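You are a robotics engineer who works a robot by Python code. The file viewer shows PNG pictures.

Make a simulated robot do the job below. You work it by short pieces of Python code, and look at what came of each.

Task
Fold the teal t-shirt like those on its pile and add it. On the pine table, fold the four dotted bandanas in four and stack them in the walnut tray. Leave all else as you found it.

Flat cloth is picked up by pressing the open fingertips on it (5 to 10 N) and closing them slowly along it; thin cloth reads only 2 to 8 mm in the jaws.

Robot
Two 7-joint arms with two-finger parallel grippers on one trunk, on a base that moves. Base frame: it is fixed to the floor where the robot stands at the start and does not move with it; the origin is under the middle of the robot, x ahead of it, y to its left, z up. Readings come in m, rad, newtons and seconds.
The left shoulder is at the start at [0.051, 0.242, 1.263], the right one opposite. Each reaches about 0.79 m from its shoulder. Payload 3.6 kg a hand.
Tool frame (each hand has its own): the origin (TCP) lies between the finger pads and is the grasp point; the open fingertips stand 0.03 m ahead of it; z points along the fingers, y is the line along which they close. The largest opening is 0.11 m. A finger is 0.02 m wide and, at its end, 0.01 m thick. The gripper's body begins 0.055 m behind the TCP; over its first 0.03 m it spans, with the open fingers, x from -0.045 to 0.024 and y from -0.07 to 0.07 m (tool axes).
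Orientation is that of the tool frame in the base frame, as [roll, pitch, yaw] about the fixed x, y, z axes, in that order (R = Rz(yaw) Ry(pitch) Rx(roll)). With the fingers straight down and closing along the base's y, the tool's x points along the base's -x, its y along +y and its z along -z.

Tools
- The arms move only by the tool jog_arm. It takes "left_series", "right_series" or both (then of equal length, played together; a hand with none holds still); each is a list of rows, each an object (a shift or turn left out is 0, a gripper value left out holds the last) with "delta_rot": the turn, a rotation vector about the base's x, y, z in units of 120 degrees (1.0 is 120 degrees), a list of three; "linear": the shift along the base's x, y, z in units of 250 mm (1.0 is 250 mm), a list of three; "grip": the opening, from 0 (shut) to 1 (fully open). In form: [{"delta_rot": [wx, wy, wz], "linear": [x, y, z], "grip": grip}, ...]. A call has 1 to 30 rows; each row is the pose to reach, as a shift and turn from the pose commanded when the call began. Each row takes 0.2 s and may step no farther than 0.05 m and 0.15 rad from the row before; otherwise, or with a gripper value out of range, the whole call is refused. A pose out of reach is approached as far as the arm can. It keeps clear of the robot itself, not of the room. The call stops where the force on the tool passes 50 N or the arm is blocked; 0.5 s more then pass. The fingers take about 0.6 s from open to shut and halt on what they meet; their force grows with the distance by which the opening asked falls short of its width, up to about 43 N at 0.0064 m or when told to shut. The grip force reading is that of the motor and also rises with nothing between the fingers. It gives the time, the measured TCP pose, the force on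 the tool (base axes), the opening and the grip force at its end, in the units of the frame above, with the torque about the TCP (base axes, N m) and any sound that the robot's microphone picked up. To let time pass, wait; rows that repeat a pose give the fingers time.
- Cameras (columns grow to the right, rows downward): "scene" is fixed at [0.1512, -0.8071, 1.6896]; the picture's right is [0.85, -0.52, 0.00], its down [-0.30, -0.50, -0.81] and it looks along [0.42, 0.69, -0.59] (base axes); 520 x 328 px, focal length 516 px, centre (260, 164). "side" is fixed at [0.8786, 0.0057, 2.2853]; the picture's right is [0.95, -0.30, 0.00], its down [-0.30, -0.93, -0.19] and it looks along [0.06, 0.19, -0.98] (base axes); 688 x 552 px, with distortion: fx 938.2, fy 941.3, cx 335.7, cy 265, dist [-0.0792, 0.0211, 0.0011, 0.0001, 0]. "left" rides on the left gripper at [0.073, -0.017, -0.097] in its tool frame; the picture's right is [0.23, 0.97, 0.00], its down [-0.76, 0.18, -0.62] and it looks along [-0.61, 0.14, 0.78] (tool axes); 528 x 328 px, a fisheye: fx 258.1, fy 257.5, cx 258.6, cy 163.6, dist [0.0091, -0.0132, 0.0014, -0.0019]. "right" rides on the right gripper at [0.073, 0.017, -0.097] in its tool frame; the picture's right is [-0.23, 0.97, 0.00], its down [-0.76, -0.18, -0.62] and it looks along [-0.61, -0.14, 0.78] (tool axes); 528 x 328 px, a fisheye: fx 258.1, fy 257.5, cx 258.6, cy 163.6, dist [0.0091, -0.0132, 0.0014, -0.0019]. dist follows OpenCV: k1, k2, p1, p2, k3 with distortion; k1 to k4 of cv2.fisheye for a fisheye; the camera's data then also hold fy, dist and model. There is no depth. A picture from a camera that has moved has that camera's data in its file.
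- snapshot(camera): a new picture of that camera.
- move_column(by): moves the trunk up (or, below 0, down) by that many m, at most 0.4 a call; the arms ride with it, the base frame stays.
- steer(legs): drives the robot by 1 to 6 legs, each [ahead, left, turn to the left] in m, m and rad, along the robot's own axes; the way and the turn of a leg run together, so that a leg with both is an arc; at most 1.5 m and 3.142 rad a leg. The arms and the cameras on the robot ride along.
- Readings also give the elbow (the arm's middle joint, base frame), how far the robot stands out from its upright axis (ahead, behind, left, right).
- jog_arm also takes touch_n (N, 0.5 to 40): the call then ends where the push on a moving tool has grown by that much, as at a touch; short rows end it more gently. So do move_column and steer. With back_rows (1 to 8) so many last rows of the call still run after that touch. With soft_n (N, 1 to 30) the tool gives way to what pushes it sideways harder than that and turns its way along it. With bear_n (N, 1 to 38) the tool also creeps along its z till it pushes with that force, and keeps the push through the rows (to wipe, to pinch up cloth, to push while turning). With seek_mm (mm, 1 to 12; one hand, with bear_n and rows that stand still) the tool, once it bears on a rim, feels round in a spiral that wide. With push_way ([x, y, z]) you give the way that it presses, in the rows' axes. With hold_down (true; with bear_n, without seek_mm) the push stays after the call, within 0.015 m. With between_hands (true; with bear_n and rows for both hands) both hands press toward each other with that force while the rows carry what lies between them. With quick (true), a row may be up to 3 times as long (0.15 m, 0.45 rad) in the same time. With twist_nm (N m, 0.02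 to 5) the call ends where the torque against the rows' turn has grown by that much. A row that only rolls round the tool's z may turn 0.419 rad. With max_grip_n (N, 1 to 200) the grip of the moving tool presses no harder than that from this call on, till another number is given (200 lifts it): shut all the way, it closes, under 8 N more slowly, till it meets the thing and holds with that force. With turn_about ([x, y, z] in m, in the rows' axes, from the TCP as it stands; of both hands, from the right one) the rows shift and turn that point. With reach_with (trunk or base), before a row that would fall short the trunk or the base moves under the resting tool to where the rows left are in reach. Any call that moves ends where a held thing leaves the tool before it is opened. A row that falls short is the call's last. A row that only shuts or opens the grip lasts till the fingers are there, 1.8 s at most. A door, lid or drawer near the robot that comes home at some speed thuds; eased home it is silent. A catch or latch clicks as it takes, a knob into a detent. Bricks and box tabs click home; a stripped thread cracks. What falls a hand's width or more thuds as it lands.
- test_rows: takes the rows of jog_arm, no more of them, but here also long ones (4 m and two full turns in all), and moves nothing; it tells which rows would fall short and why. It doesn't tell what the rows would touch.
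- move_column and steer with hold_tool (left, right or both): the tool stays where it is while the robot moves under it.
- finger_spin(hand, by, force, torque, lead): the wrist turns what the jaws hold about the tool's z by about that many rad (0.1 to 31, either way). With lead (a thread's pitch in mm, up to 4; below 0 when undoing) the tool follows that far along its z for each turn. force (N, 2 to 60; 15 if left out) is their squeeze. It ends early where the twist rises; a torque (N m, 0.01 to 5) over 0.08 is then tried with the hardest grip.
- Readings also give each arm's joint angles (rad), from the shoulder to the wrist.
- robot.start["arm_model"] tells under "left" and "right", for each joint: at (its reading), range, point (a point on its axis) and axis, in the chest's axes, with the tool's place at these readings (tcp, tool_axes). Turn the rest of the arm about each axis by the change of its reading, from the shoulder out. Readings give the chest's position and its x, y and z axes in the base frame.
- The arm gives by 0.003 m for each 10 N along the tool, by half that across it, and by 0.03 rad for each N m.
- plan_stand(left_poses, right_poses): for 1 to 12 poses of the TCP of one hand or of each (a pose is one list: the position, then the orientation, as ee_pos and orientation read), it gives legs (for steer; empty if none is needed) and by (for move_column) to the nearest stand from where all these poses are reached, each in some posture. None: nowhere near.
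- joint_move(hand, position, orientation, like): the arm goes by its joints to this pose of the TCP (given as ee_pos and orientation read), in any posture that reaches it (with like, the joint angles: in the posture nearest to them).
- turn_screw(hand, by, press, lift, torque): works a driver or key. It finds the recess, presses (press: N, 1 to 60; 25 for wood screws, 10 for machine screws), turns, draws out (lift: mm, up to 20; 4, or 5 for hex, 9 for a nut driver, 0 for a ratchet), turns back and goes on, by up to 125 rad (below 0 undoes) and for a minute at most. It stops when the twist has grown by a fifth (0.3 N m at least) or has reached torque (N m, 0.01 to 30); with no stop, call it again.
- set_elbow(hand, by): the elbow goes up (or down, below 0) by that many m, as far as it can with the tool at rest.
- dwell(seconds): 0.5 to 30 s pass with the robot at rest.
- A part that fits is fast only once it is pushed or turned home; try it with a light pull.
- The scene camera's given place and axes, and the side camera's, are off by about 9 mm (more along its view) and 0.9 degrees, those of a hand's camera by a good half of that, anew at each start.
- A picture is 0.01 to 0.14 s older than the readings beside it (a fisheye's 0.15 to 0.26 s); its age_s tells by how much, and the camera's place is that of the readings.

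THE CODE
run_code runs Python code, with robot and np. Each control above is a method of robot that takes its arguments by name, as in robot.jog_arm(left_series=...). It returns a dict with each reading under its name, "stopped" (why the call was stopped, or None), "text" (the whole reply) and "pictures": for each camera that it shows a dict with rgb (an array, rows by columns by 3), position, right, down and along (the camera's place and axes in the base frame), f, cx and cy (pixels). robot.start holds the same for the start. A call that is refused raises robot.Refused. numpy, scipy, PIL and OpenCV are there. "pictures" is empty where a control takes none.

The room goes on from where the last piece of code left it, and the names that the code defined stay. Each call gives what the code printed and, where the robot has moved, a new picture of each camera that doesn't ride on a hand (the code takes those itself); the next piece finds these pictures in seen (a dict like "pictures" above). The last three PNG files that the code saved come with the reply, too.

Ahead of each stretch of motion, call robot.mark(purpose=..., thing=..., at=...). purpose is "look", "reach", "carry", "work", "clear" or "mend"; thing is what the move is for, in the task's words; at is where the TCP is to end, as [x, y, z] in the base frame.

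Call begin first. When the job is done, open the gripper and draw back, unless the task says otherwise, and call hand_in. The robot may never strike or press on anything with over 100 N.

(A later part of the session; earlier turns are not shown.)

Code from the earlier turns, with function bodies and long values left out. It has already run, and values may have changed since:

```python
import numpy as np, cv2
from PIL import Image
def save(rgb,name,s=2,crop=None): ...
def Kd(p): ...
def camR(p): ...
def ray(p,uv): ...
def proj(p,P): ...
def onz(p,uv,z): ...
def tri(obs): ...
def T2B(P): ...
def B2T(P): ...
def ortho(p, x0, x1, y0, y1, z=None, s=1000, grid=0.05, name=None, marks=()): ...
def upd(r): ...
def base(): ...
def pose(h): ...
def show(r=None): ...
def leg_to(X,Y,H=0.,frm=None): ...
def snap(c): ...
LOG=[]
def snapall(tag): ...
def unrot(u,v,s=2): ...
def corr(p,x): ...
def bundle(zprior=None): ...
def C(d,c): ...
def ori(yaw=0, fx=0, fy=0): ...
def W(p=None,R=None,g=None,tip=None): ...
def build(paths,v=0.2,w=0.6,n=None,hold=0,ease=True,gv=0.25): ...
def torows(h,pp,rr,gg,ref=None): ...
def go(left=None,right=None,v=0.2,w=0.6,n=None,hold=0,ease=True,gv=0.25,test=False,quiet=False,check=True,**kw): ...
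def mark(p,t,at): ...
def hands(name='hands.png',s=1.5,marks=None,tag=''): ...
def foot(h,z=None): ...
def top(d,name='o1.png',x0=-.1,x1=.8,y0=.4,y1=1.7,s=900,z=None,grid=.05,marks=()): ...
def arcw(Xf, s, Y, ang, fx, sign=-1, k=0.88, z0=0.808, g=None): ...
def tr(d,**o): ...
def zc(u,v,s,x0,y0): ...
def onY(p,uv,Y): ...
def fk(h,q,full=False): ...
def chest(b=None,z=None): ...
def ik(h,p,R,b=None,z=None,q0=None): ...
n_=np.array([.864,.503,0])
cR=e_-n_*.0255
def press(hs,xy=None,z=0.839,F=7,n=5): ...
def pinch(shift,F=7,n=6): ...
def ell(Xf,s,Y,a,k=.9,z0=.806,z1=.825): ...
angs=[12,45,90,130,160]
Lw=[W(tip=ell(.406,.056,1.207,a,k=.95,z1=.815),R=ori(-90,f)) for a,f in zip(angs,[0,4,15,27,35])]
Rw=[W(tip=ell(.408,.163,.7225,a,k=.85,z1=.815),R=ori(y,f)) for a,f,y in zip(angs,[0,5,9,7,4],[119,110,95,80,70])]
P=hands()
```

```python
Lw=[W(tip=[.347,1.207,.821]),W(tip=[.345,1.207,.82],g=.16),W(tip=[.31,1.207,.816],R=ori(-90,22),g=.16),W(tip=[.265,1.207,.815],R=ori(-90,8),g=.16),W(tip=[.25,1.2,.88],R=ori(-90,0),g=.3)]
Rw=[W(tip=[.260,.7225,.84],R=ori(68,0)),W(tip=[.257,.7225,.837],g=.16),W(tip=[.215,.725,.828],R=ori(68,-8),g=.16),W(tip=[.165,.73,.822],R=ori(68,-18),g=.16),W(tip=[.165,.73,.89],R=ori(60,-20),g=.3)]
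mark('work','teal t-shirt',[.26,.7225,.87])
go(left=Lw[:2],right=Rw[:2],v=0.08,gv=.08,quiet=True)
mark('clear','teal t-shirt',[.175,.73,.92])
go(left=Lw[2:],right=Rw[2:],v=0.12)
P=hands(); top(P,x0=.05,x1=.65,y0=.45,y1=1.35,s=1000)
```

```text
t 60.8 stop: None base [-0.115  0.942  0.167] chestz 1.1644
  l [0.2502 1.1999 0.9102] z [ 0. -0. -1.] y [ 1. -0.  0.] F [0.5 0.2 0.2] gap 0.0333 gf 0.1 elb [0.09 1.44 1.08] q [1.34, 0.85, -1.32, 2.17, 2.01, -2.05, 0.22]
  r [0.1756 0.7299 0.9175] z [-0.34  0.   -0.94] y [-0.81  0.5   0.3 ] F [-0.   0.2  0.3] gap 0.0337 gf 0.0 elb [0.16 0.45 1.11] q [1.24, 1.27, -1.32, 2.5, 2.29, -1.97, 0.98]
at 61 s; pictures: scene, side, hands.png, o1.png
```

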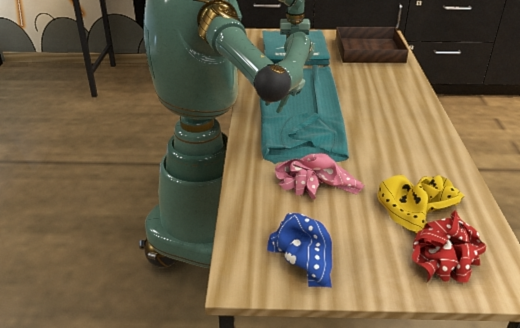

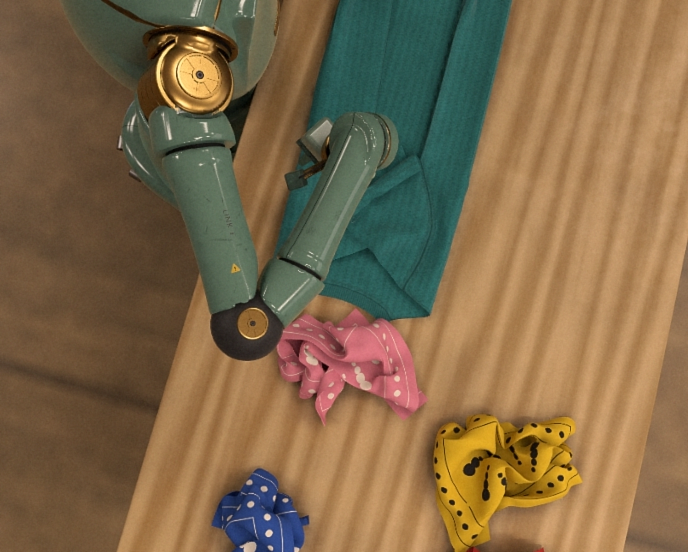

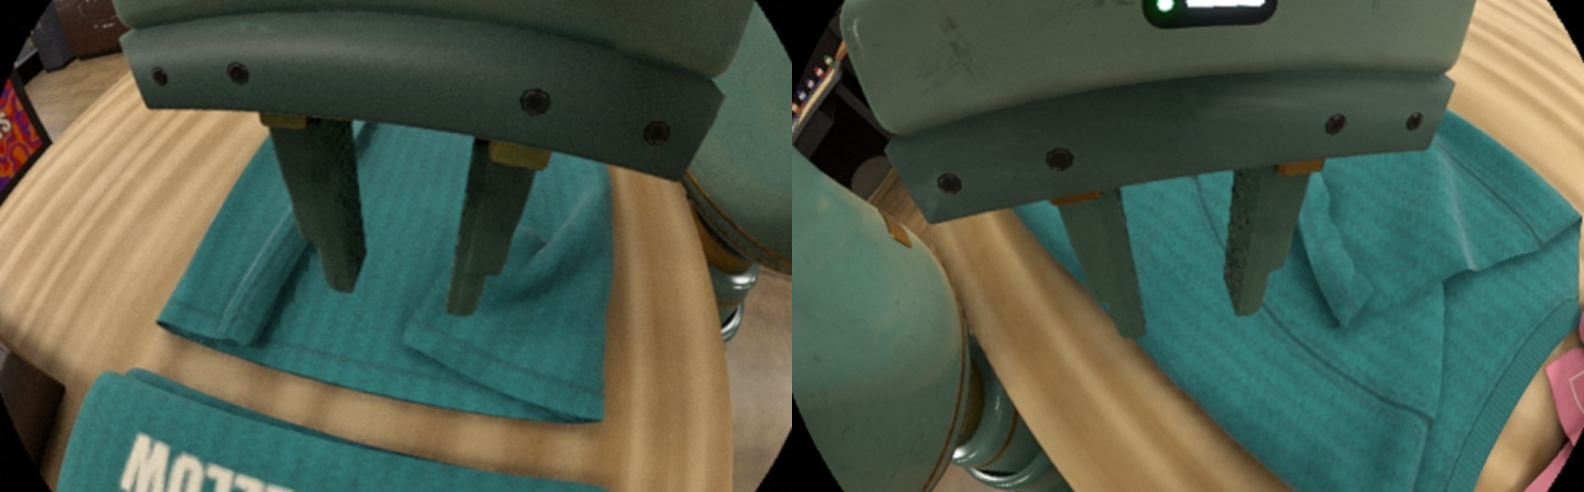

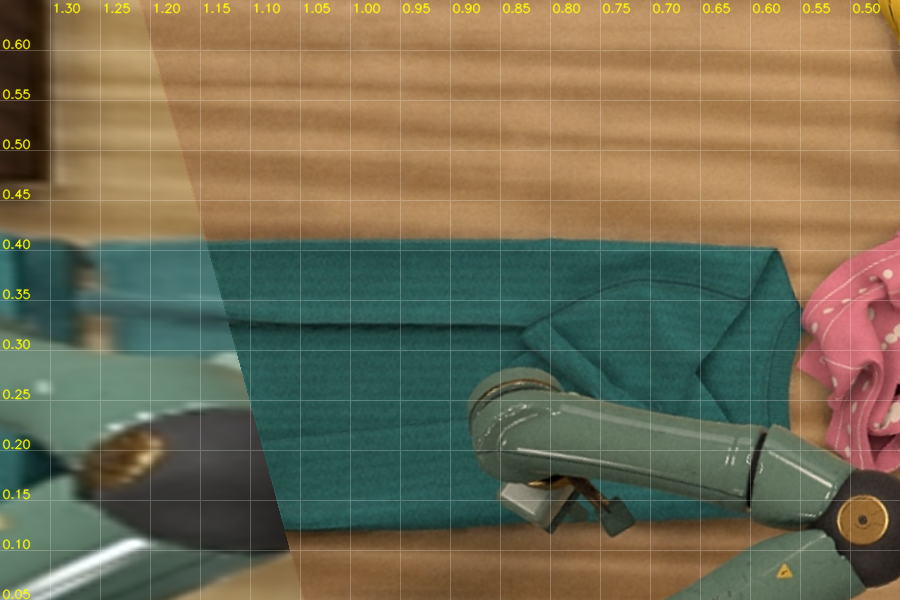

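```python
a=ortho(C(P,'left'),.05,.5,1.0,1.35,z=.806,s=2000); b=ortho(C(P,'right'),.05,.5,.5,.85,z=.812,s=2000)
Image.fromarray(np.hstack([a,b])).save('o1.png')
for b in ([-.2,1.25,np.radians(0)],[-.2,1.2,np.radians(20)],[-.2,1.15,np.radians(35)],[-.17,1.15,np.radians(50)]):
    s=''
    for Y,z in((1.2,.835),(1.35,1.05),(1.56,.88)):
        a=ik('left',[.145,Y,z],ori(0),b,1.165); c=ik('right',[.385,Y,z],ori(0),b,1.165)
        s+=' | L e%.2f %.3f R e%.2f %.3f'%(a[0][3],a[1],c[0][3],c[1])
    print(np.round(b,2),s)
```

```text
[-0.2   1.25  0.  ]  | L e1.80 0.000 R e0.95 0.000 | L e2.25 0.000 R e0.40 0.009 | L e2.33 0.000 R e0.74 0.105
[-0.2   1.2   0.35]  | L e1.61 0.000 R e1.41 0.000 | L e1.98 0.000 R e0.95 0.000 | L e1.96 0.000 R e0.33 0.062
[-0.2   1.15  0.61]  | L e1.48 0.000 R e1.62 0.000 | L e1.75 0.000 R e1.20 0.000 | L e1.59 0.000 R e0.19 0.047
[-0.17  1.15  0.87]  | L e1.49 0.012 R e1.98 0.000 | L e1.61 0.000 R e1.68 0.000 | L e1.38 0.000 R e0.20 0.002
at 61 s; pictures: o1.png
```

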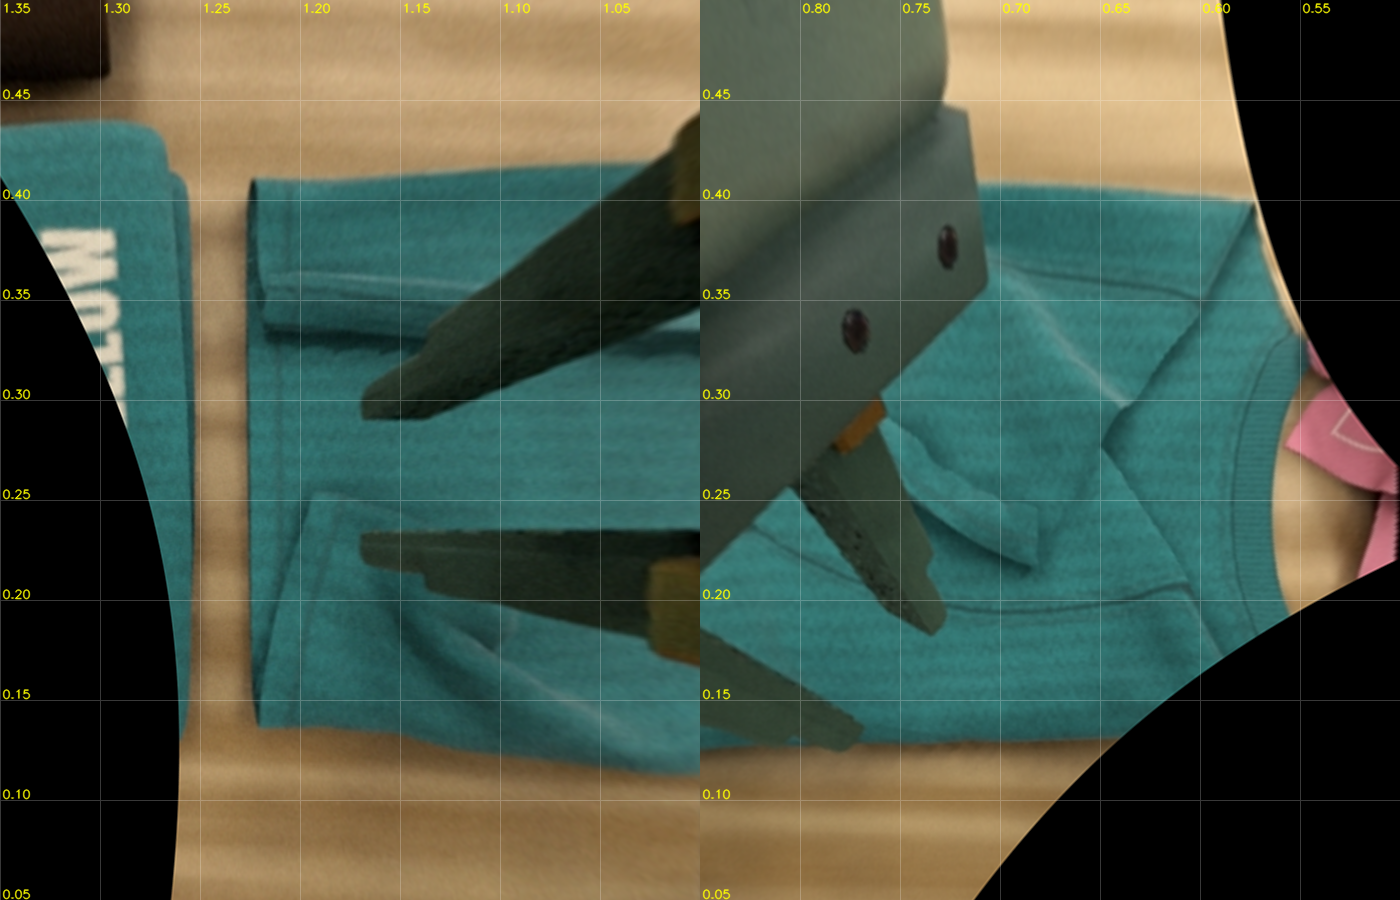

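```python
def feas(b,L,Rr,z=1.165):
    out=[]
    for h,ps in(('left',L),('right',Rr)):
        q=None
        for p,R in ps:
            q,e,er=ik(h,p,R,b,z,q0=q if q is not None else [1.4,.7,-1.3,1.5,1.9,-1.9,1.4]); out.append((q[3],e+er*.1))
    return out
for X in(-.16,-.2):
  for Y,H in((1.22,45),(1.26,35),(1.26,45),(1.3,25),(1.3,35),(1.3,45)):
    b=[X,Y,np.radians(H)]; pts=((1.19,.835),(1.36,.98),(1.555,.875))
    o=feas(b,[([.15,y,z],ori(0)) for y,z in pts],[([.395,y,z],ori(0)) for y,z in pts])
    print(X,Y,H,'leg',round(np.hypot(X-.06,Y-1.66),2),' '.join('%.2f/%.3f'%x for x in o))
```

```text
-0.16 1.22 45 leg 0.49 1.56/0.046 1.72/0.000 1.65/0.000 2.03/0.000 1.81/0.000 0.88/0.000
-0.16 1.26 35 leg 0.46 1.53/0.040 1.84/0.000 1.88/0.000 1.94/0.000 1.72/0.000 0.75/0.000
-0.16 1.26 45 leg 0.46 1.59/0.071 1.68/0.000 1.69/0.000 2.06/0.000 1.91/0.000 1.14/0.000
-0.16 1.3 25 leg 0.42 1.49/0.034 1.92/0.000 2.07/0.000 1.82/0.000 1.62/0.000 0.56/0.000
-0.16 1.3 35 leg 0.42 1.55/0.068 1.77/0.000 1.90/0.000 1.97/0.000 1.83/0.000 1.05/0.000
-0.16 1.3 45 leg 0.42 1.61/0.096 1.61/0.000 1.71/0.000 2.07/0.000 2.00/0.000 1.34/0.000
-0.2 1.22 45 leg 0.51 1.48/0.064 1.53/0.000 1.44/0.000 1.87/0.000 1.65/0.000 0.58/0.000
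-0.2 1.26 35 leg 0.48 1.45/0.054 1.66/0.000 1.70/0.000 1.77/0.000 1.56/0.000 0.21/0.002
-0.2 1.26 45 leg 0.48 1.52/0.089 1.48/0.000 1.49/0.000 1.90/0.000 1.76/0.000 0.94/0.000
-0.2 1.3 25 leg 0.44 1.40/0.044 1.76/0.000 1.91/0.000 1.64/0.000 1.44/0.000 0.20/0.013
-0.2 1.3 35 leg 0.44 1.48/0.081 1.59/0.000 1.72/0.000 1.80/0.000 1.66/0.000 0.80/0.000
-0.2 1.3 45 leg 0.44 1.54/0.114 1.49/0.014 1.51/0.000 1.91/0.000 1.84/0.000 1.17/0.000
at 61 s; pictures: none, as the robot has not moved
```

```python
A=LOG[0]
for z in(.08,.2):
    print(z,(B2T(onz(C(A,'side'),[(160,213),(222,60),(120,205),(186,190),(215,30)],z))-[-.39,.996,0]).round(2)[:,:2].tolist())
    print(z,(B2T(onz(C(A,'scene'),[(162,278),(183,255),(82,230),(100,250),(192,208)],z))-[-.39,.996,0]).round(2)[:,:2].tolist())
for b,pts in(([-.18,1.14,np.radians(30)],((1.19,.835),(1.25,.93),(1.36,.98))),([-.18,1.28,np.radians(32)],((1.5,.98),(1.555,.875))),([-.18,.88,np.radians(30)],((.93,.835),(1.1,1.1)))):
    o=feas(b,[([.15,y,z],ori(0)) for y,z in pts],[([.395,y,z],ori(0)) for y,z in pts])
    print(np.round(b,2),' '.join('%.2f/%.3f'%x for x in o))
```

```text
0.08 [[0.14, -0.23], [0.17, 0.19], [0.04, -0.24], [0.18, -0.16], [0.13, 0.26]]
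0.08 [[0.12, -0.26], [0.19, -0.12], [-0.3, 0.03], [-0.18, -0.1], [0.19, 0.2]]
0.2 [[0.17, -0.26], [0.2, 0.14], [0.07, -0.26], [0.21, -0.19], [0.16, 0.21]]
0.2 [[0.15, -0.37], [0.21, -0.24], [-0.24, -0.1], [-0.13, -0.22], [0.21, 0.05]]
[-0.18  1.14  0.52] 1.63/0.000 1.84/0.000 1.95/0.000 1.57/0.000 1.49/0.000 1.03/0.000
[-0.18  1.28  0.56] 1.91/0.000 1.86/0.000 1.10/0.000 0.61/0.000
[-0.18  0.88  0.52] 1.63/0.000 1.86/0.000 1.57/0.000 0.90/0.000
at 61 s; pictures: none, as the robot has not moved
```

```python
mark('reach','teal t-shirt',[.395,1.197,.86])
r=upd(robot.steer(legs=[leg_to(-.18,1.14,np.radians(30))],hold_tool='left')); show()
Lw=[W(tip=[.17,1.21,.875],R=ori(-45),g=.36),W(tip=[.152,1.195,.835],R=ori(0),g=.36)]
Rw=[W(tip=[.36,1.08,.885],R=ori(40),g=.36),W(tip=[.395,1.197,.835],R=ori(0),g=.36)]
go(left=Lw,right=Rw,w=.7,test=True)
```

```text
t 65.6 stop: None base [-0.18   1.14   0.525] chestz 1.1643
  l [0.2514 1.1956 0.9099] z [ 0.  0. -1.] y [ 1. -0.  0.] F [0.3 0.2 0.2] gap 0.0333 gf 0.1 elb [0.07 1.42 1.08] q [1.42, -0.32, -1.42, 1.23, 1.91, -2.09, 0.12]
  r [0.1666 1.0387 0.9172] z [-0.32 -0.11 -0.94] y [-0.94  0.19  0.3 ] F [-0.  -0.1  0.3] gap 0.0337 gf 0.0 elb [0.25 0.77 1.11] q [1.24, 1.27, -1.32, 2.5, 2.28, -1.96, 0.98]
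13 rows: every row is in reach
at 66 s; pictures: scene, side
```

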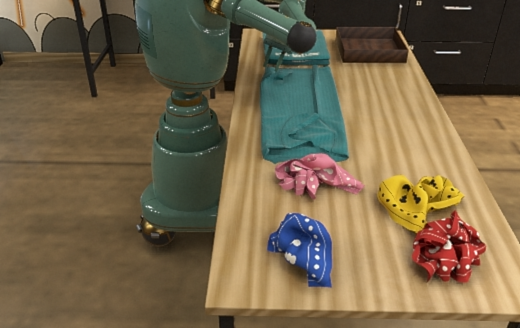

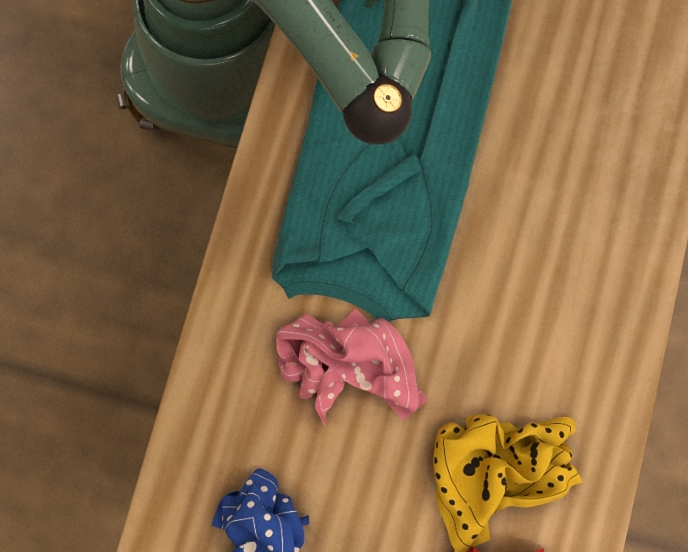

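```python
Lw=[W(tip=[.19,1.215,.875],R=ori(-65),g=.33),W(tip=[.16,1.205,.86],R=ori(-25),g=.36),W(tip=[.152,1.195,.83],R=ori(0),g=.36)]
Rw=[W(tip=[.29,1.04,.885],R=ori(45,-8),g=.33),W(tip=[.385,1.14,.865],R=ori(18),g=.36),W(tip=[.395,1.197,.83],R=ori(0),g=.36)]
go(left=Lw,right=Rw,w=.7)
P=hands(marks={h:foot(h,.806) for h in('left','right')})
```

```text
t 68.8 stop: None base [-0.179  1.14   0.525] chestz 1.1646
  l [0.1521 1.196  0.8595] z [ 0. -0. -1.] y [-0.  1. -0.] F [0.2 0.1 0.4] gap 0.0393 gf 0.0 elb [0.06 1.47 1.09] q [1.51, -0.16, -1.75, 1.68, 1.87, -1.75, 1.9]
  r [0.3946 1.1974 0.8595] z [-0. -0. -1.] y [-0.  1. -0.] F [-0.8  0.1  0.9] gap 0.0396 gf 0.0 elb [0.31 0.92 1.07] q [1.36, 0.74, -1.37, 1.59, 1.87, -1.83, 1.94]
at 69 s; pictures: scene, side, hands.png
```

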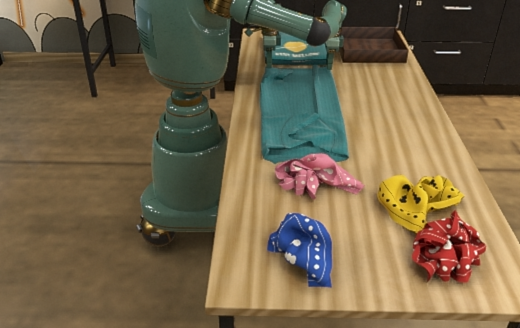

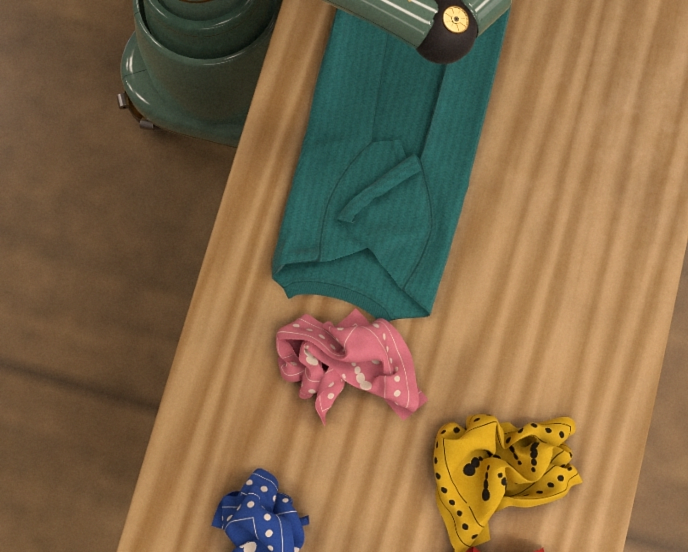

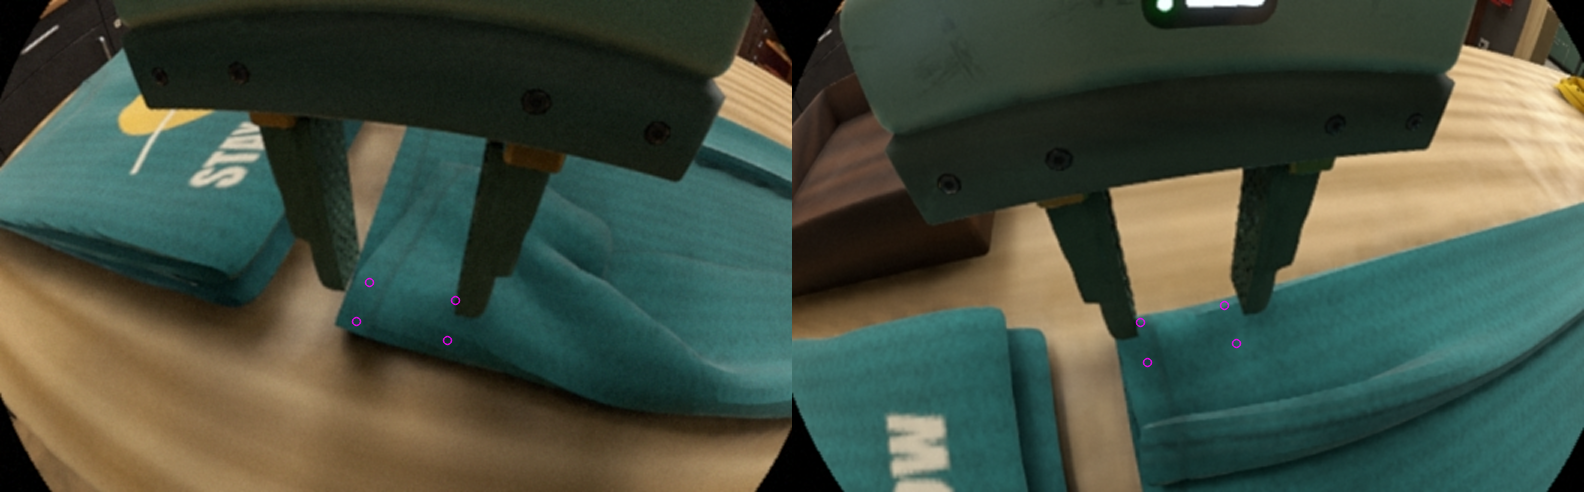

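```python
def pinch(shift,F=7,n=5):
    go(**{h:W(pose(h)[0]+np.array(s),g=0) for h,s in shift.items()},n=n,ease=False,hold=3,bear_n=F,check=False)
press(['left','right'],{'left':[.154,1.192],'right':[.392,1.195]},z=.841)
pinch({'left':[0,-.015,0],'right':[0,-.015,0]})
mark('carry','teal t-shirt',[.392,1.3,.975])
go(left=[W(tip=[.154,1.185,.85]),W(tip=[.152,1.23,.905]),W(tip=[.15,1.32,.95],R=ori(0,0,-12))],right=[W(tip=[.392,1.188,.85]),W(tip=[.392,1.233,.905]),W(tip=[.392,1.323,.95],R=ori(0,0,-12))],v=.14)
P=hands()
```

```text
t 70.8 stop: None base [-0.179  1.14   0.525] chestz 1.1648
  l [0.1537 1.1914 0.836 ] z [ 0.   -0.01 -1.  ] y [-0.    1.   -0.01] F [0.  0.4 3.8] gap 0.0393 gf 0.1 elb [0.06 1.46 1.07] q [1.46, -0.17, -1.78, 1.63, 1.81, -1.72, 1.86]
  r [0.3922 1.1949 0.837 ] z [-0.  0. -1.] y [-0.  1.  0.] F [-0.5 -0.1  5.8] gap 0.0396 gf 0.6 elb [0.3  0.92 1.06] q [1.31, 0.74, -1.37, 1.58, 1.81, -1.78, 1.9]
t 72.5 stop: None base [-0.18   1.139  0.525] chestz 1.1648
  l [0.1538 1.177  0.8349] z [ 0.    0.01 -1.  ] y [-0.    1.    0.01] F [-0.5  2.1  6.9] gap 0.0033 gf 43.0 elb [0.06 1.45 1.07] q [1.46, -0.22, -1.78, 1.59, 1.82, -1.73, 1.87]
  r [0.3919 1.1812 0.8363] z [ 0.  0. -1.] y [0. 1. 0.] F [-1.4  1.5  7.2] gap 0.002 gf 43.5 elb [0.3  0.91 1.06] q [1.3, 0.78, -1.37, 1.61, 1.81, -1.77, 1.89]
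t 74.8 stop: None base [-0.18   1.139  0.525] chestz 1.1643
  l [0.1502 1.326  0.9774] z [-0.   -0.21 -0.98] y [ 0.    0.98 -0.21] F [ 0.4  0.1 -0.4] gap 0.003 gf 42.8 elb [-0.01  1.61  1.13] q [1.64, 0.34, -1.46, 1.96, 2.18, -1.8, 1.64]
  r [0.3917 1.3282 0.9769] z [ 0.   -0.21 -0.98] y [ 0.    0.98 -0.21] F [-0.8 -0.1  0.2] gap 0.002 gf 42.7 elb [0.3  1.09 1.16] q [1.73, 0.21, -1.55, 1.03, 2.31, -2.25, 2.14]
at 75 s; pictures: scene, side, hands.png
```

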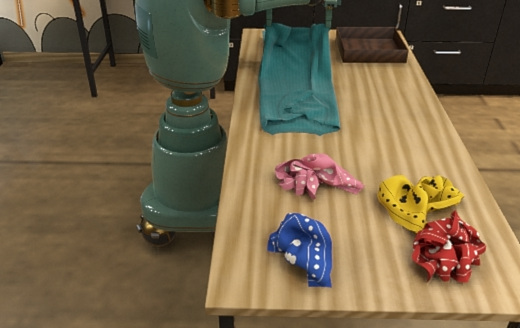

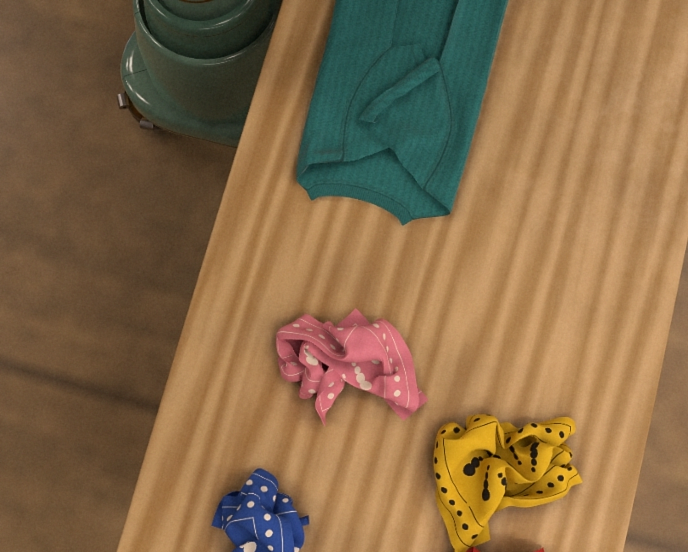

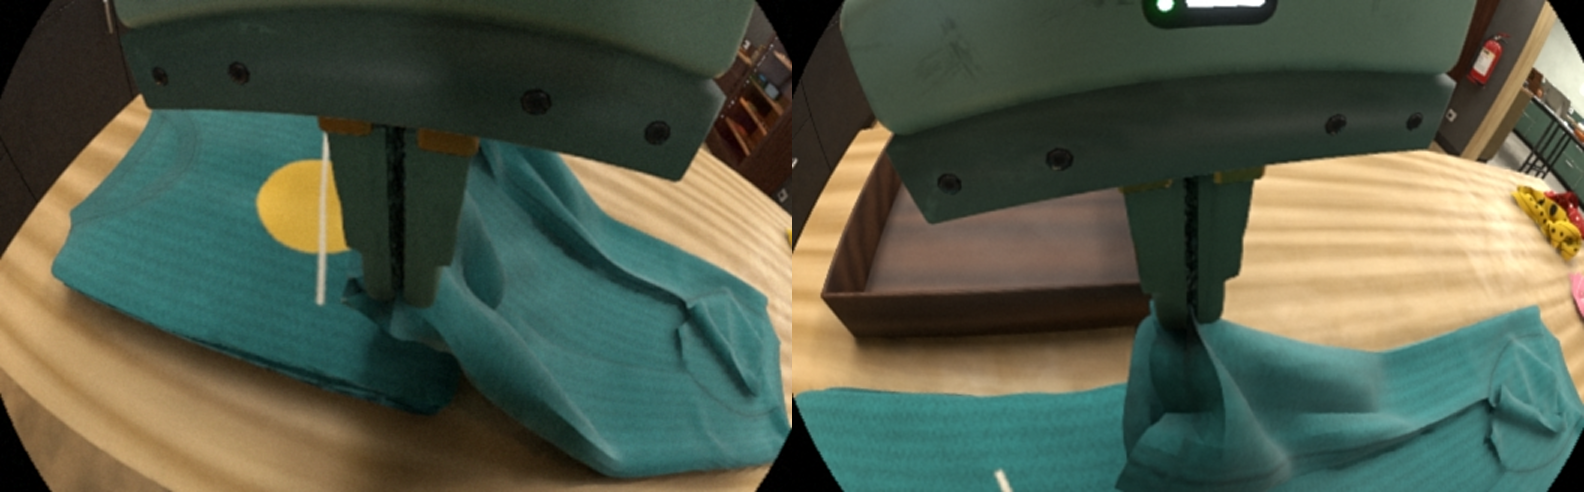

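```python
save(P['scene']['rgb'],'c.png',7,(240,0,360,140))
save(P['right']['rgb'][::-1,::-1],'d.png',3,(150,100,528,328))
top(P,x0=.05,x1=.55,y0=.65,y1=1.3,s=1000)
```

```text
at 75 s; pictures: c.png, d.png, o1.png
```

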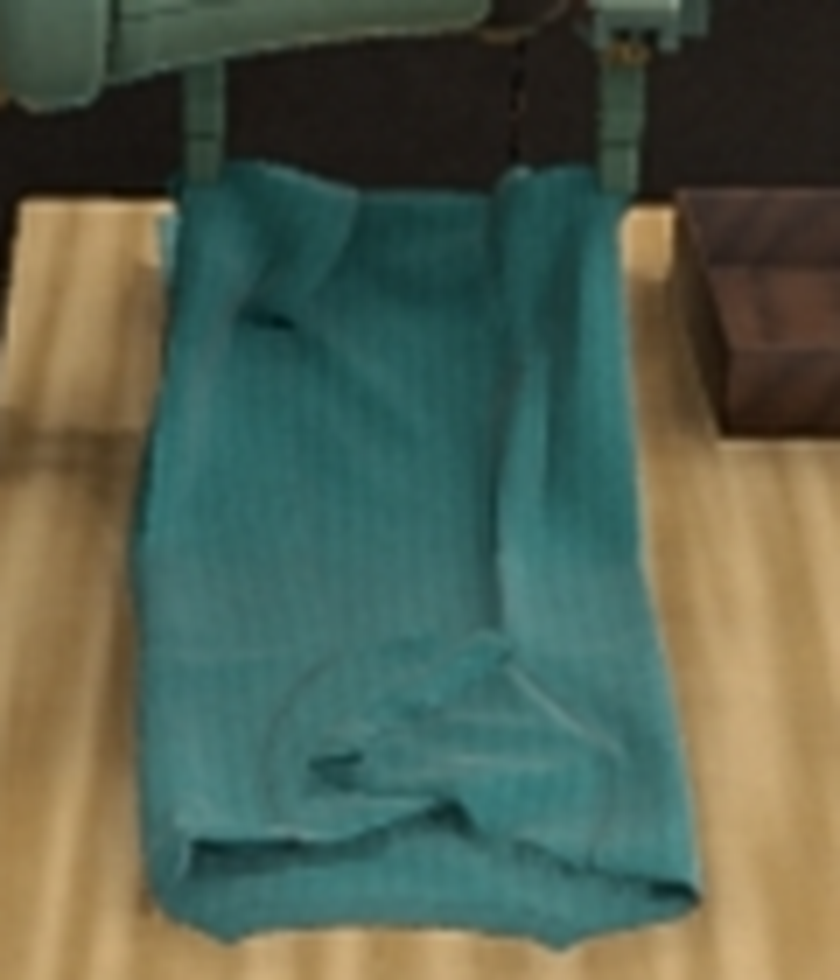

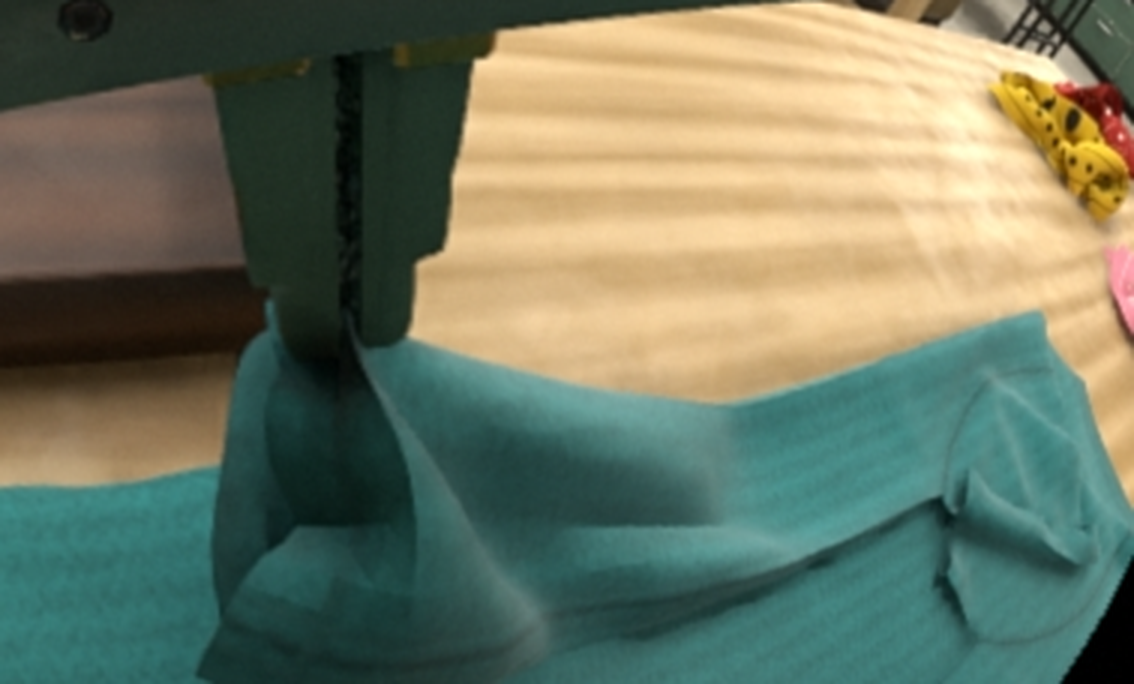

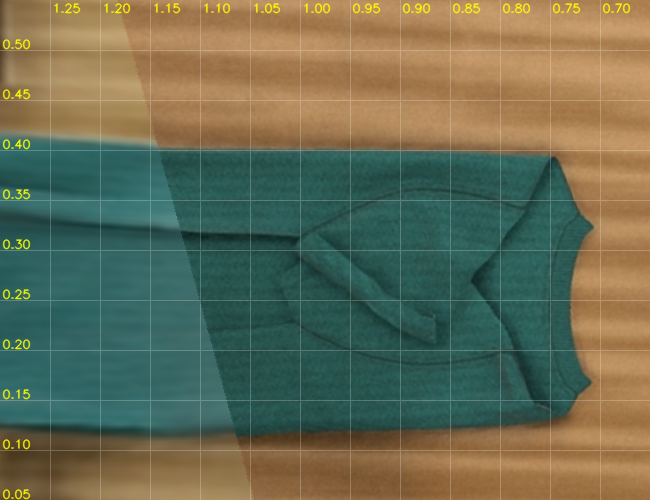

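```python
b=base()
mark('carry','teal t-shirt',[.393,1.536,.875])
r=upd(robot.steer(legs=[leg_to(b[0]+.003,b[1]+.16,b[2])])); show()
go(left=[W(tip=[.148,1.512,.905],R=ori(0,0,-12)),W(tip=[.146,1.532,.85],R=ori(0,0,0))],right=[W(tip=[.393,1.516,.905],R=ori(0,0,-10)),W(tip=[.391,1.536,.85],R=ori(0,0,0))],v=.1)
P=hands(); top(P,x0=.05,x1=.55,y0=.8,y1=1.7,s=1000,z=.81)
```

```text
t 77.3 stop: None base [-0.178  1.302  0.519] chestz 1.1645
  l [0.1533 1.4837 0.9772] z [-0.   -0.21 -0.98] y [ 0.01  0.98 -0.21] F [ 0.  -0.2 -0.4] gap 0.003 gf 42.8 elb [-0.    1.77  1.13] q [1.64, 0.34, -1.46, 1.96, 2.17, -1.8, 1.64]
  r [0.3951 1.4847 0.9767] z [ 0.   -0.21 -0.98] y [ 0.01  0.98 -0.21] F [-0.9 -0.2 -0.2] gap 0.002 gf 43.2 elb [0.3  1.25 1.16] q [1.73, 0.21, -1.54, 1.03, 2.3, -2.24, 2.14]
t 79.4 stop: None base [-0.178  1.302  0.519] chestz 1.1645
  l [0.1451 1.5325 0.8807] z [-0. -0. -1.] y [ 0.  1. -0.] F [-0.3 -0.5  1. ] gap 0.003 gf 43.2 elb [-0.02  1.77  1.09] q [1.5, 0.38, -1.61, 1.95, 1.91, -1.86, 1.65]
  r [0.391  1.5366 0.881 ] z [ 0.01 -0.   -1.  ] y [-0.  1. -0.] F [ 0.4 -0.8  3. ] gap 0.002 gf 42.5 elb [0.28 1.27 1.1 ] q [1.52, 0.14, -1.45, 0.92, 1.91, -1.82, 1.86]
at 80 s; pictures: scene, side, hands.png, o1.png
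```

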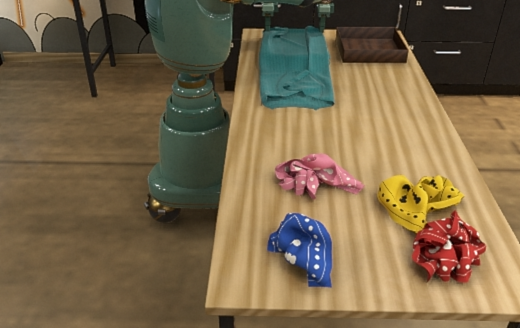

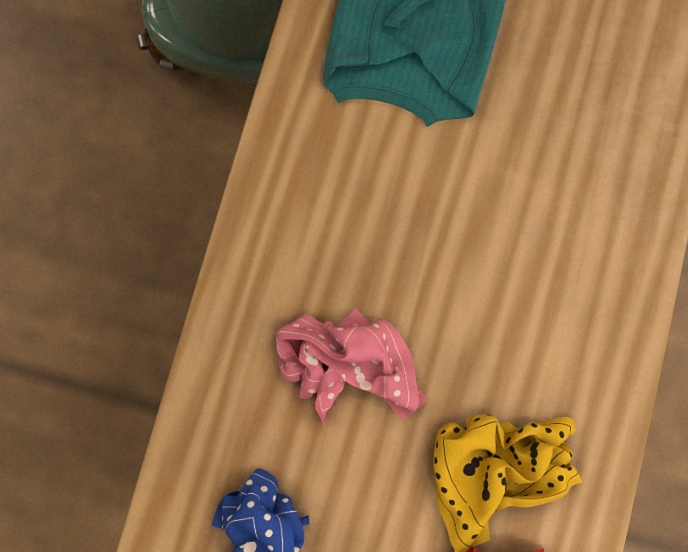

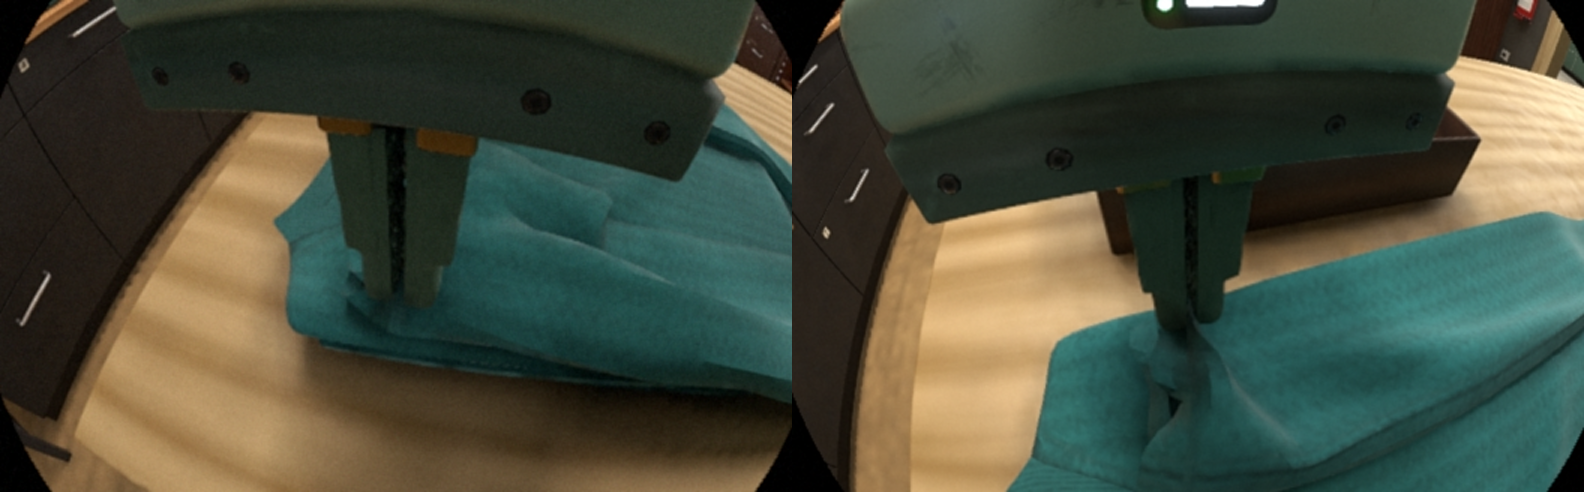

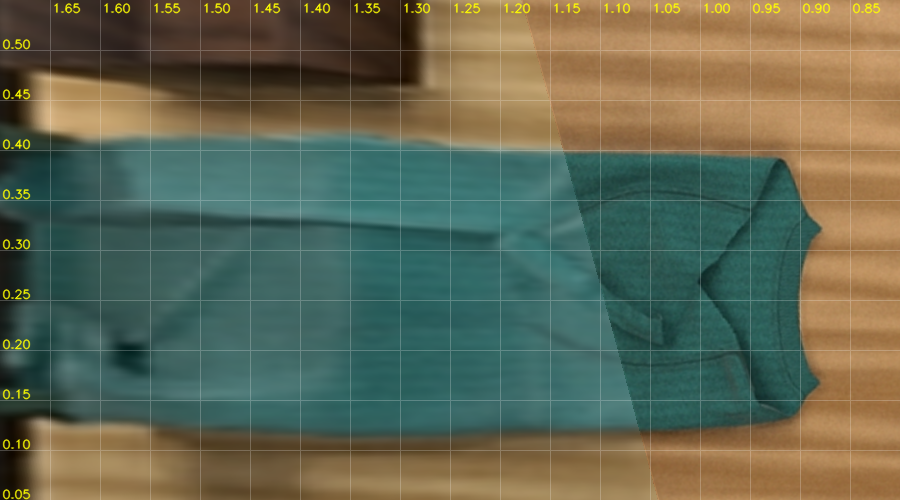

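```python
pl=pose('left')[0];pr=pose('right')[0]
mark('clear','teal t-shirt',[.39,1.53,.95])
go(left=W(pl+[0,.004,-.002]),right=W(pr+[0,.004,0]),n=1,quiet=True)
go(left=W(pl+[0,.022,-.002],g=.36),right=W(pr+[0,.022,0],g=.36),n=5,ease=False,hold=1)
go(left=[W(pl+[0,.022,.03]),W(pl+[0,-.02,.07])],right=[W(pr+[0,.022,.03]),W(pr+[0,-.02,.07])],v=.15)
P=hands()
a=ortho(C(P,'left'),.05,.5,1.25,1.7,z=.848,s=1600); b=ortho(C(P,'right'),.05,.5,1.25,1.7,z=.848,s=1600)
Image.fromarray(np.hstack([a,b])).save('o1.png')
```

```text
t 82.0 stop: None base [-0.178  1.302  0.519] chestz 1.1644
  l [0.1448 1.5554 0.8784] z [-0. -0. -1.] y [ 0.  1. -0.] F [-0.4 -0.5  0.4] gap 0.0393 gf 0.3 elb [-0.03  1.78  1.09] q [1.5, 0.44, -1.6, 1.95, 1.9, -1.85, 1.58]
  r [0.3912 1.5592 0.8811] z [ 0.  0. -1.] y [0. 1. 0.] F [-0.4 -0.1  0.6] gap 0.0403 gf 0.1 elb [0.27 1.3  1.1 ] q [1.53, 0.03, -1.44, 0.74, 1.9, -1.81, 1.79]
t 83.5 stop: None base [-0.178  1.302  0.519] chestz 1.1643
  l [0.145 1.512 0.95 ] z [-0. -0. -1.] y [ 0.  1. -0.] F [-0.6  0.1  0. ] gap 0.0393 gf 0.0 elb [0.   1.76 1.15] q [1.7, 0.32, -1.6, 1.99, 2.12, -1.88, 1.74]
  r [0.3913 1.5157 0.9506] z [ 0.  0. -1.] y [0. 1. 0.] F [-0.4  0.3  0.3] gap 0.0403 gf 0.0 elb [0.3  1.24 1.13] q [1.62, 0.25, -1.42, 1.1, 2.07, -1.99, 2.02]
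at 83 s; pictures: scene, side, hands.png, o1.png
```

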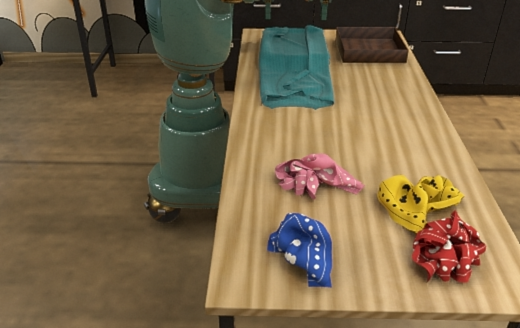

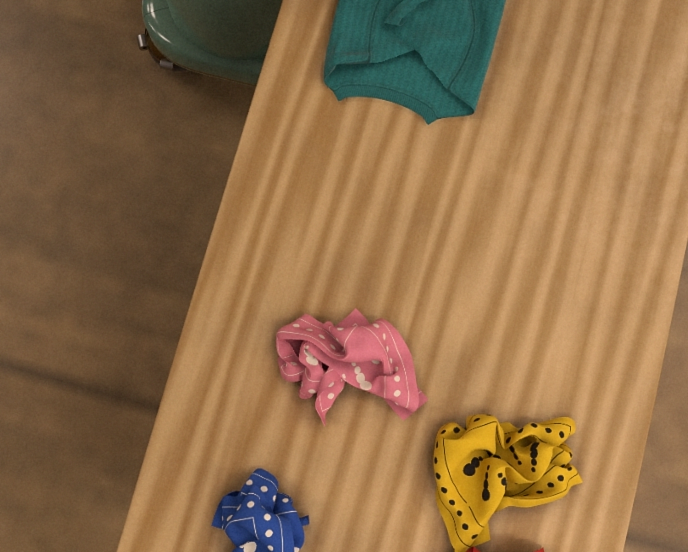

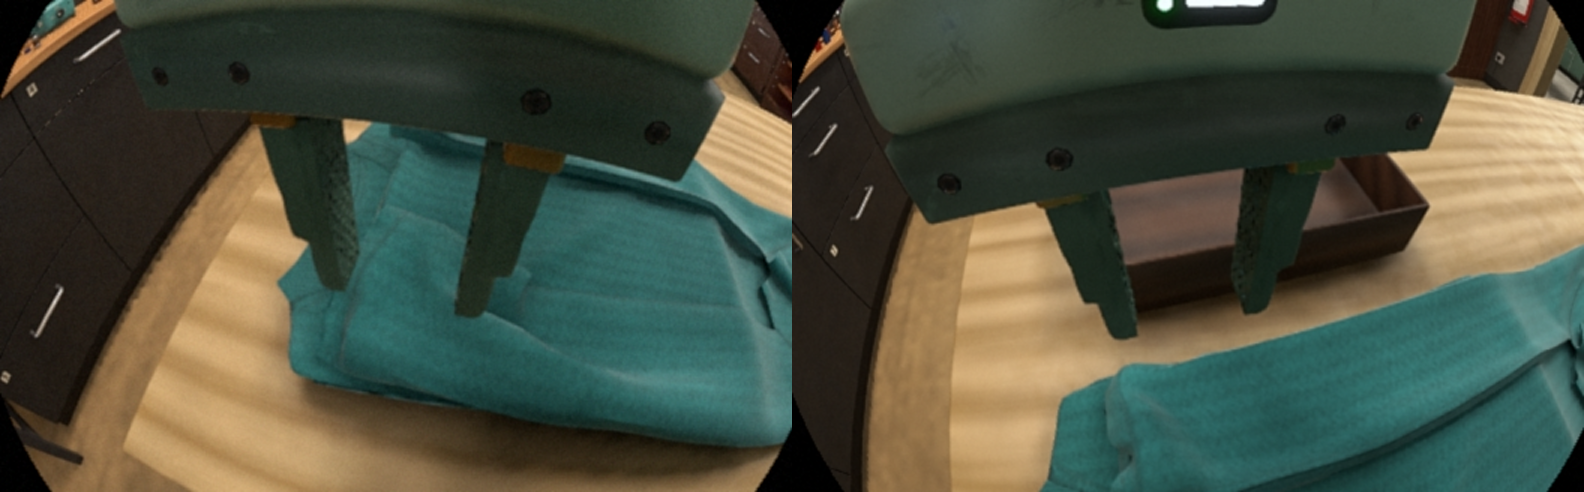

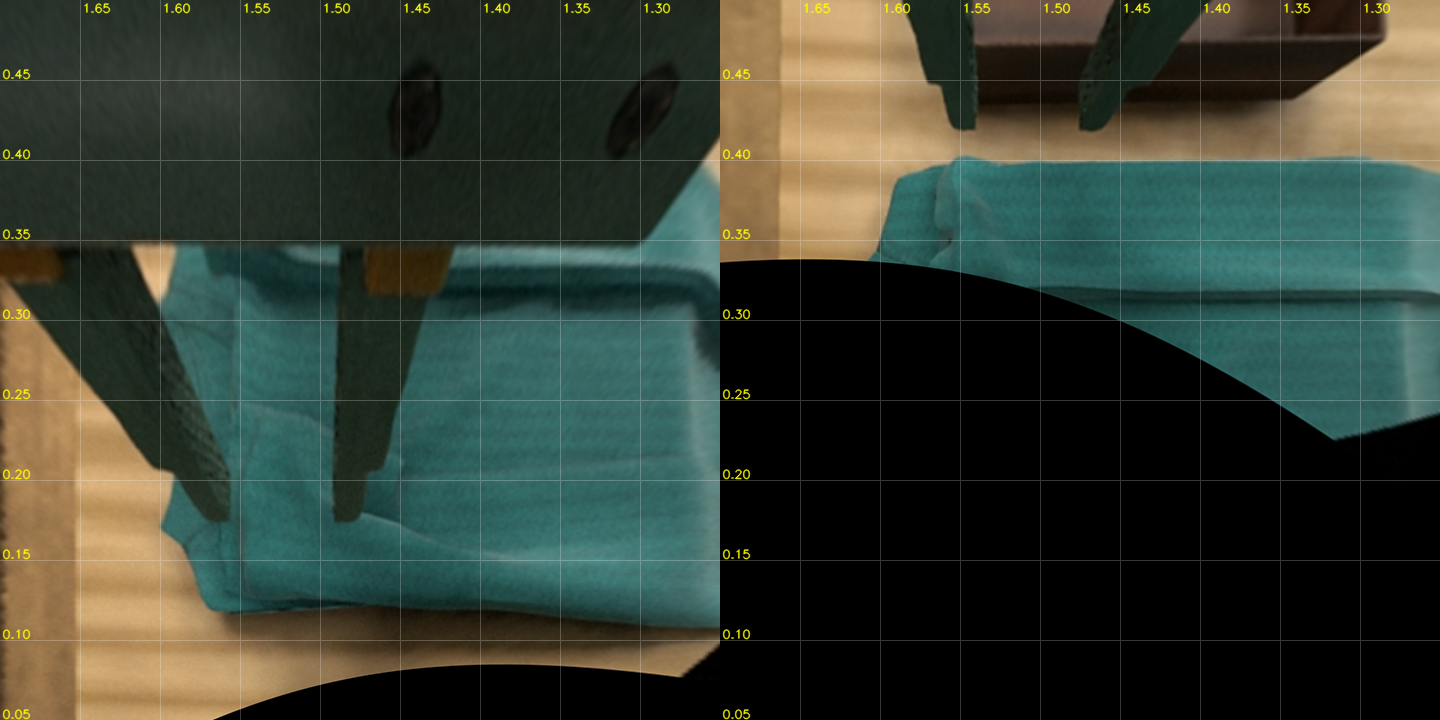

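```python
def tp(X,Y,z,R): return (np.array([X,Y,z])-0.03*R[:,2],R)
for b in([-.18,.93,np.radians(28)],[-.17,.93,np.radians(30)],[-.16,.95,np.radians(25)]):
    pts=((.935,.803,0),(1.0,.9,8),(1.12,1.03,15),(1.25,1.13,15))
    o=feas(b,[tp(.148,y,z,ori(0,0,f)) for y,z,f in pts],[tp(.38,y,z,ori(0,f*.7,f)) for y,z,f in pts])
    print(np.round(b,2),' '.join('%.2f/%.3f'%x for x in o))
for b in([-.18,1.27,np.radians(32)],[-.16,1.28,np.radians(30)],[-.17,1.3,np.radians(30)]):
    pts=((1.25,1.13,15),(1.38,1.04,0),(1.5,.925,-5),(1.56,.875,-5),(1.6,.87,0))
    o=feas(b,[tp(.148,y,z,ori(0,0,f)) for y,z,f in pts],[tp(.38,y,z,ori(0,max(f,0)*.7,f)) for y,z,f in pts])
    print(np.round(b,2),' '.join('%.2f/%.3f'%x for x in o))
ortho(C(P,'side'),.08,.45,.85,1.12,z=.808,s=2500,name='o1.png');
```

```text
[-0.18  0.93  0.49] 1.56/0.000 1.74/0.000 1.89/0.000 1.82/0.000 1.69/0.000 1.79/0.000 1.57/0.000 0.70/0.000
[-0.17  0.93  0.52] 1.57/0.000 1.75/0.000 1.90/0.000 1.82/0.000 1.77/0.000 1.87/0.000 1.65/0.000 0.86/0.000
[-0.16  0.95  0.44] 1.63/0.000 1.82/0.000 1.99/0.000 1.95/0.000 1.75/0.000 1.86/0.000 1.64/0.000 0.86/0.000
[-0.18  1.27  0.56] 1.39/0.037 1.77/0.000 1.92/0.000 1.88/0.000 1.86/0.000 1.96/0.000 1.56/0.000 1.01/0.000 0.26/0.000 0.19/0.013
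[-0.16  1.28  0.52] 1.43/0.030 1.87/0.000 2.05/0.000 2.01/0.000 1.99/0.000 2.02/0.000 1.62/0.000 1.11/0.000 0.58/0.000 0.20/0.005
[-0.17  1.3   0.52] 1.42/0.047 1.80/0.000 2.00/0.000 1.97/0.000 1.96/0.000 2.00/0.000 1.64/0.000 1.17/0.000 0.72/0.000 0.43/0.000
at 83 s; pictures: o1.png
```

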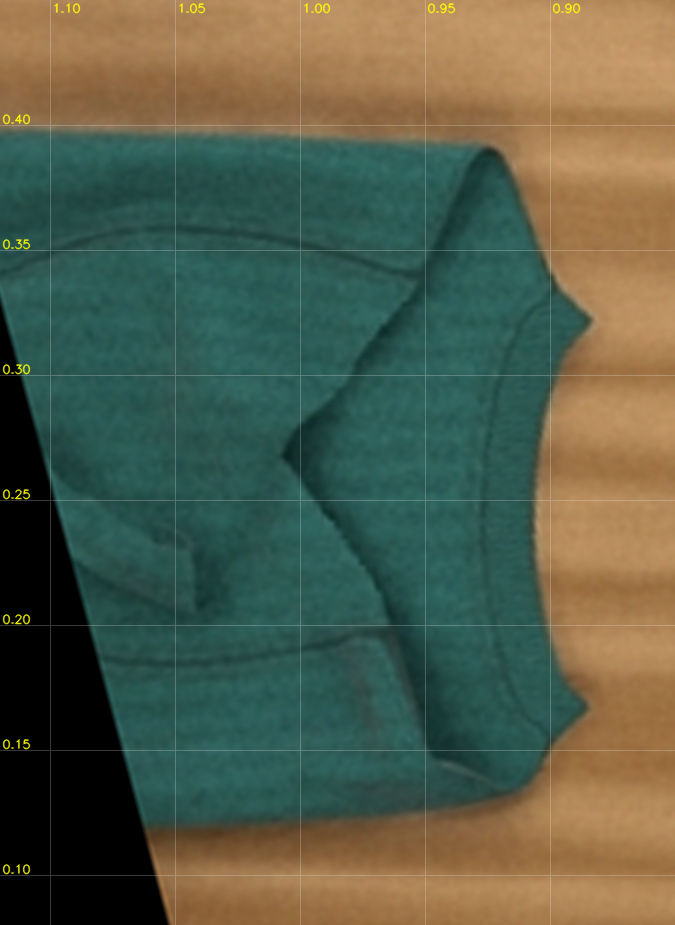

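```python
mark('reach','teal t-shirt',[.377,.943,.86])
r=upd(robot.steer(legs=[leg_to(-.17,.915,np.radians(29))]))
go(left=[W(tip=[.15,.97,.875]),W(tip=[.149,.929,.832],R=ori(0),g=.34)],right=[W(tip=[.38,.98,.875]),W(tip=[.377,.943,.832],R=ori(0),g=.34)])
P=hands(marks={h:foot(h,.806) for h in('left','right')})
```

```text
t 88.5 stop: None base [-0.172  0.909  0.504] chestz 1.1639
  l [0.1489 0.9291 0.8618] z [-0.  0. -1.] y [-0.  1.  0.] F [-0.1  0.3  0. ] gap 0.0393 gf 0.0 elb [0.08 1.21 1.09] q [1.53, -0.25, -1.77, 1.66, 1.89, -1.75, 1.98]
  r [0.3769 0.9428 0.8617] z [-0. -0. -1.] y [-0.  1. -0.] F [-0.6  0.1  0.6] gap 0.037 gf 0.1 elb [0.31 0.66 1.08] q [1.38, 0.82, -1.43, 1.75, 1.87, -1.81, 1.99]
at 88 s; pictures: scene, side, hands.png
```

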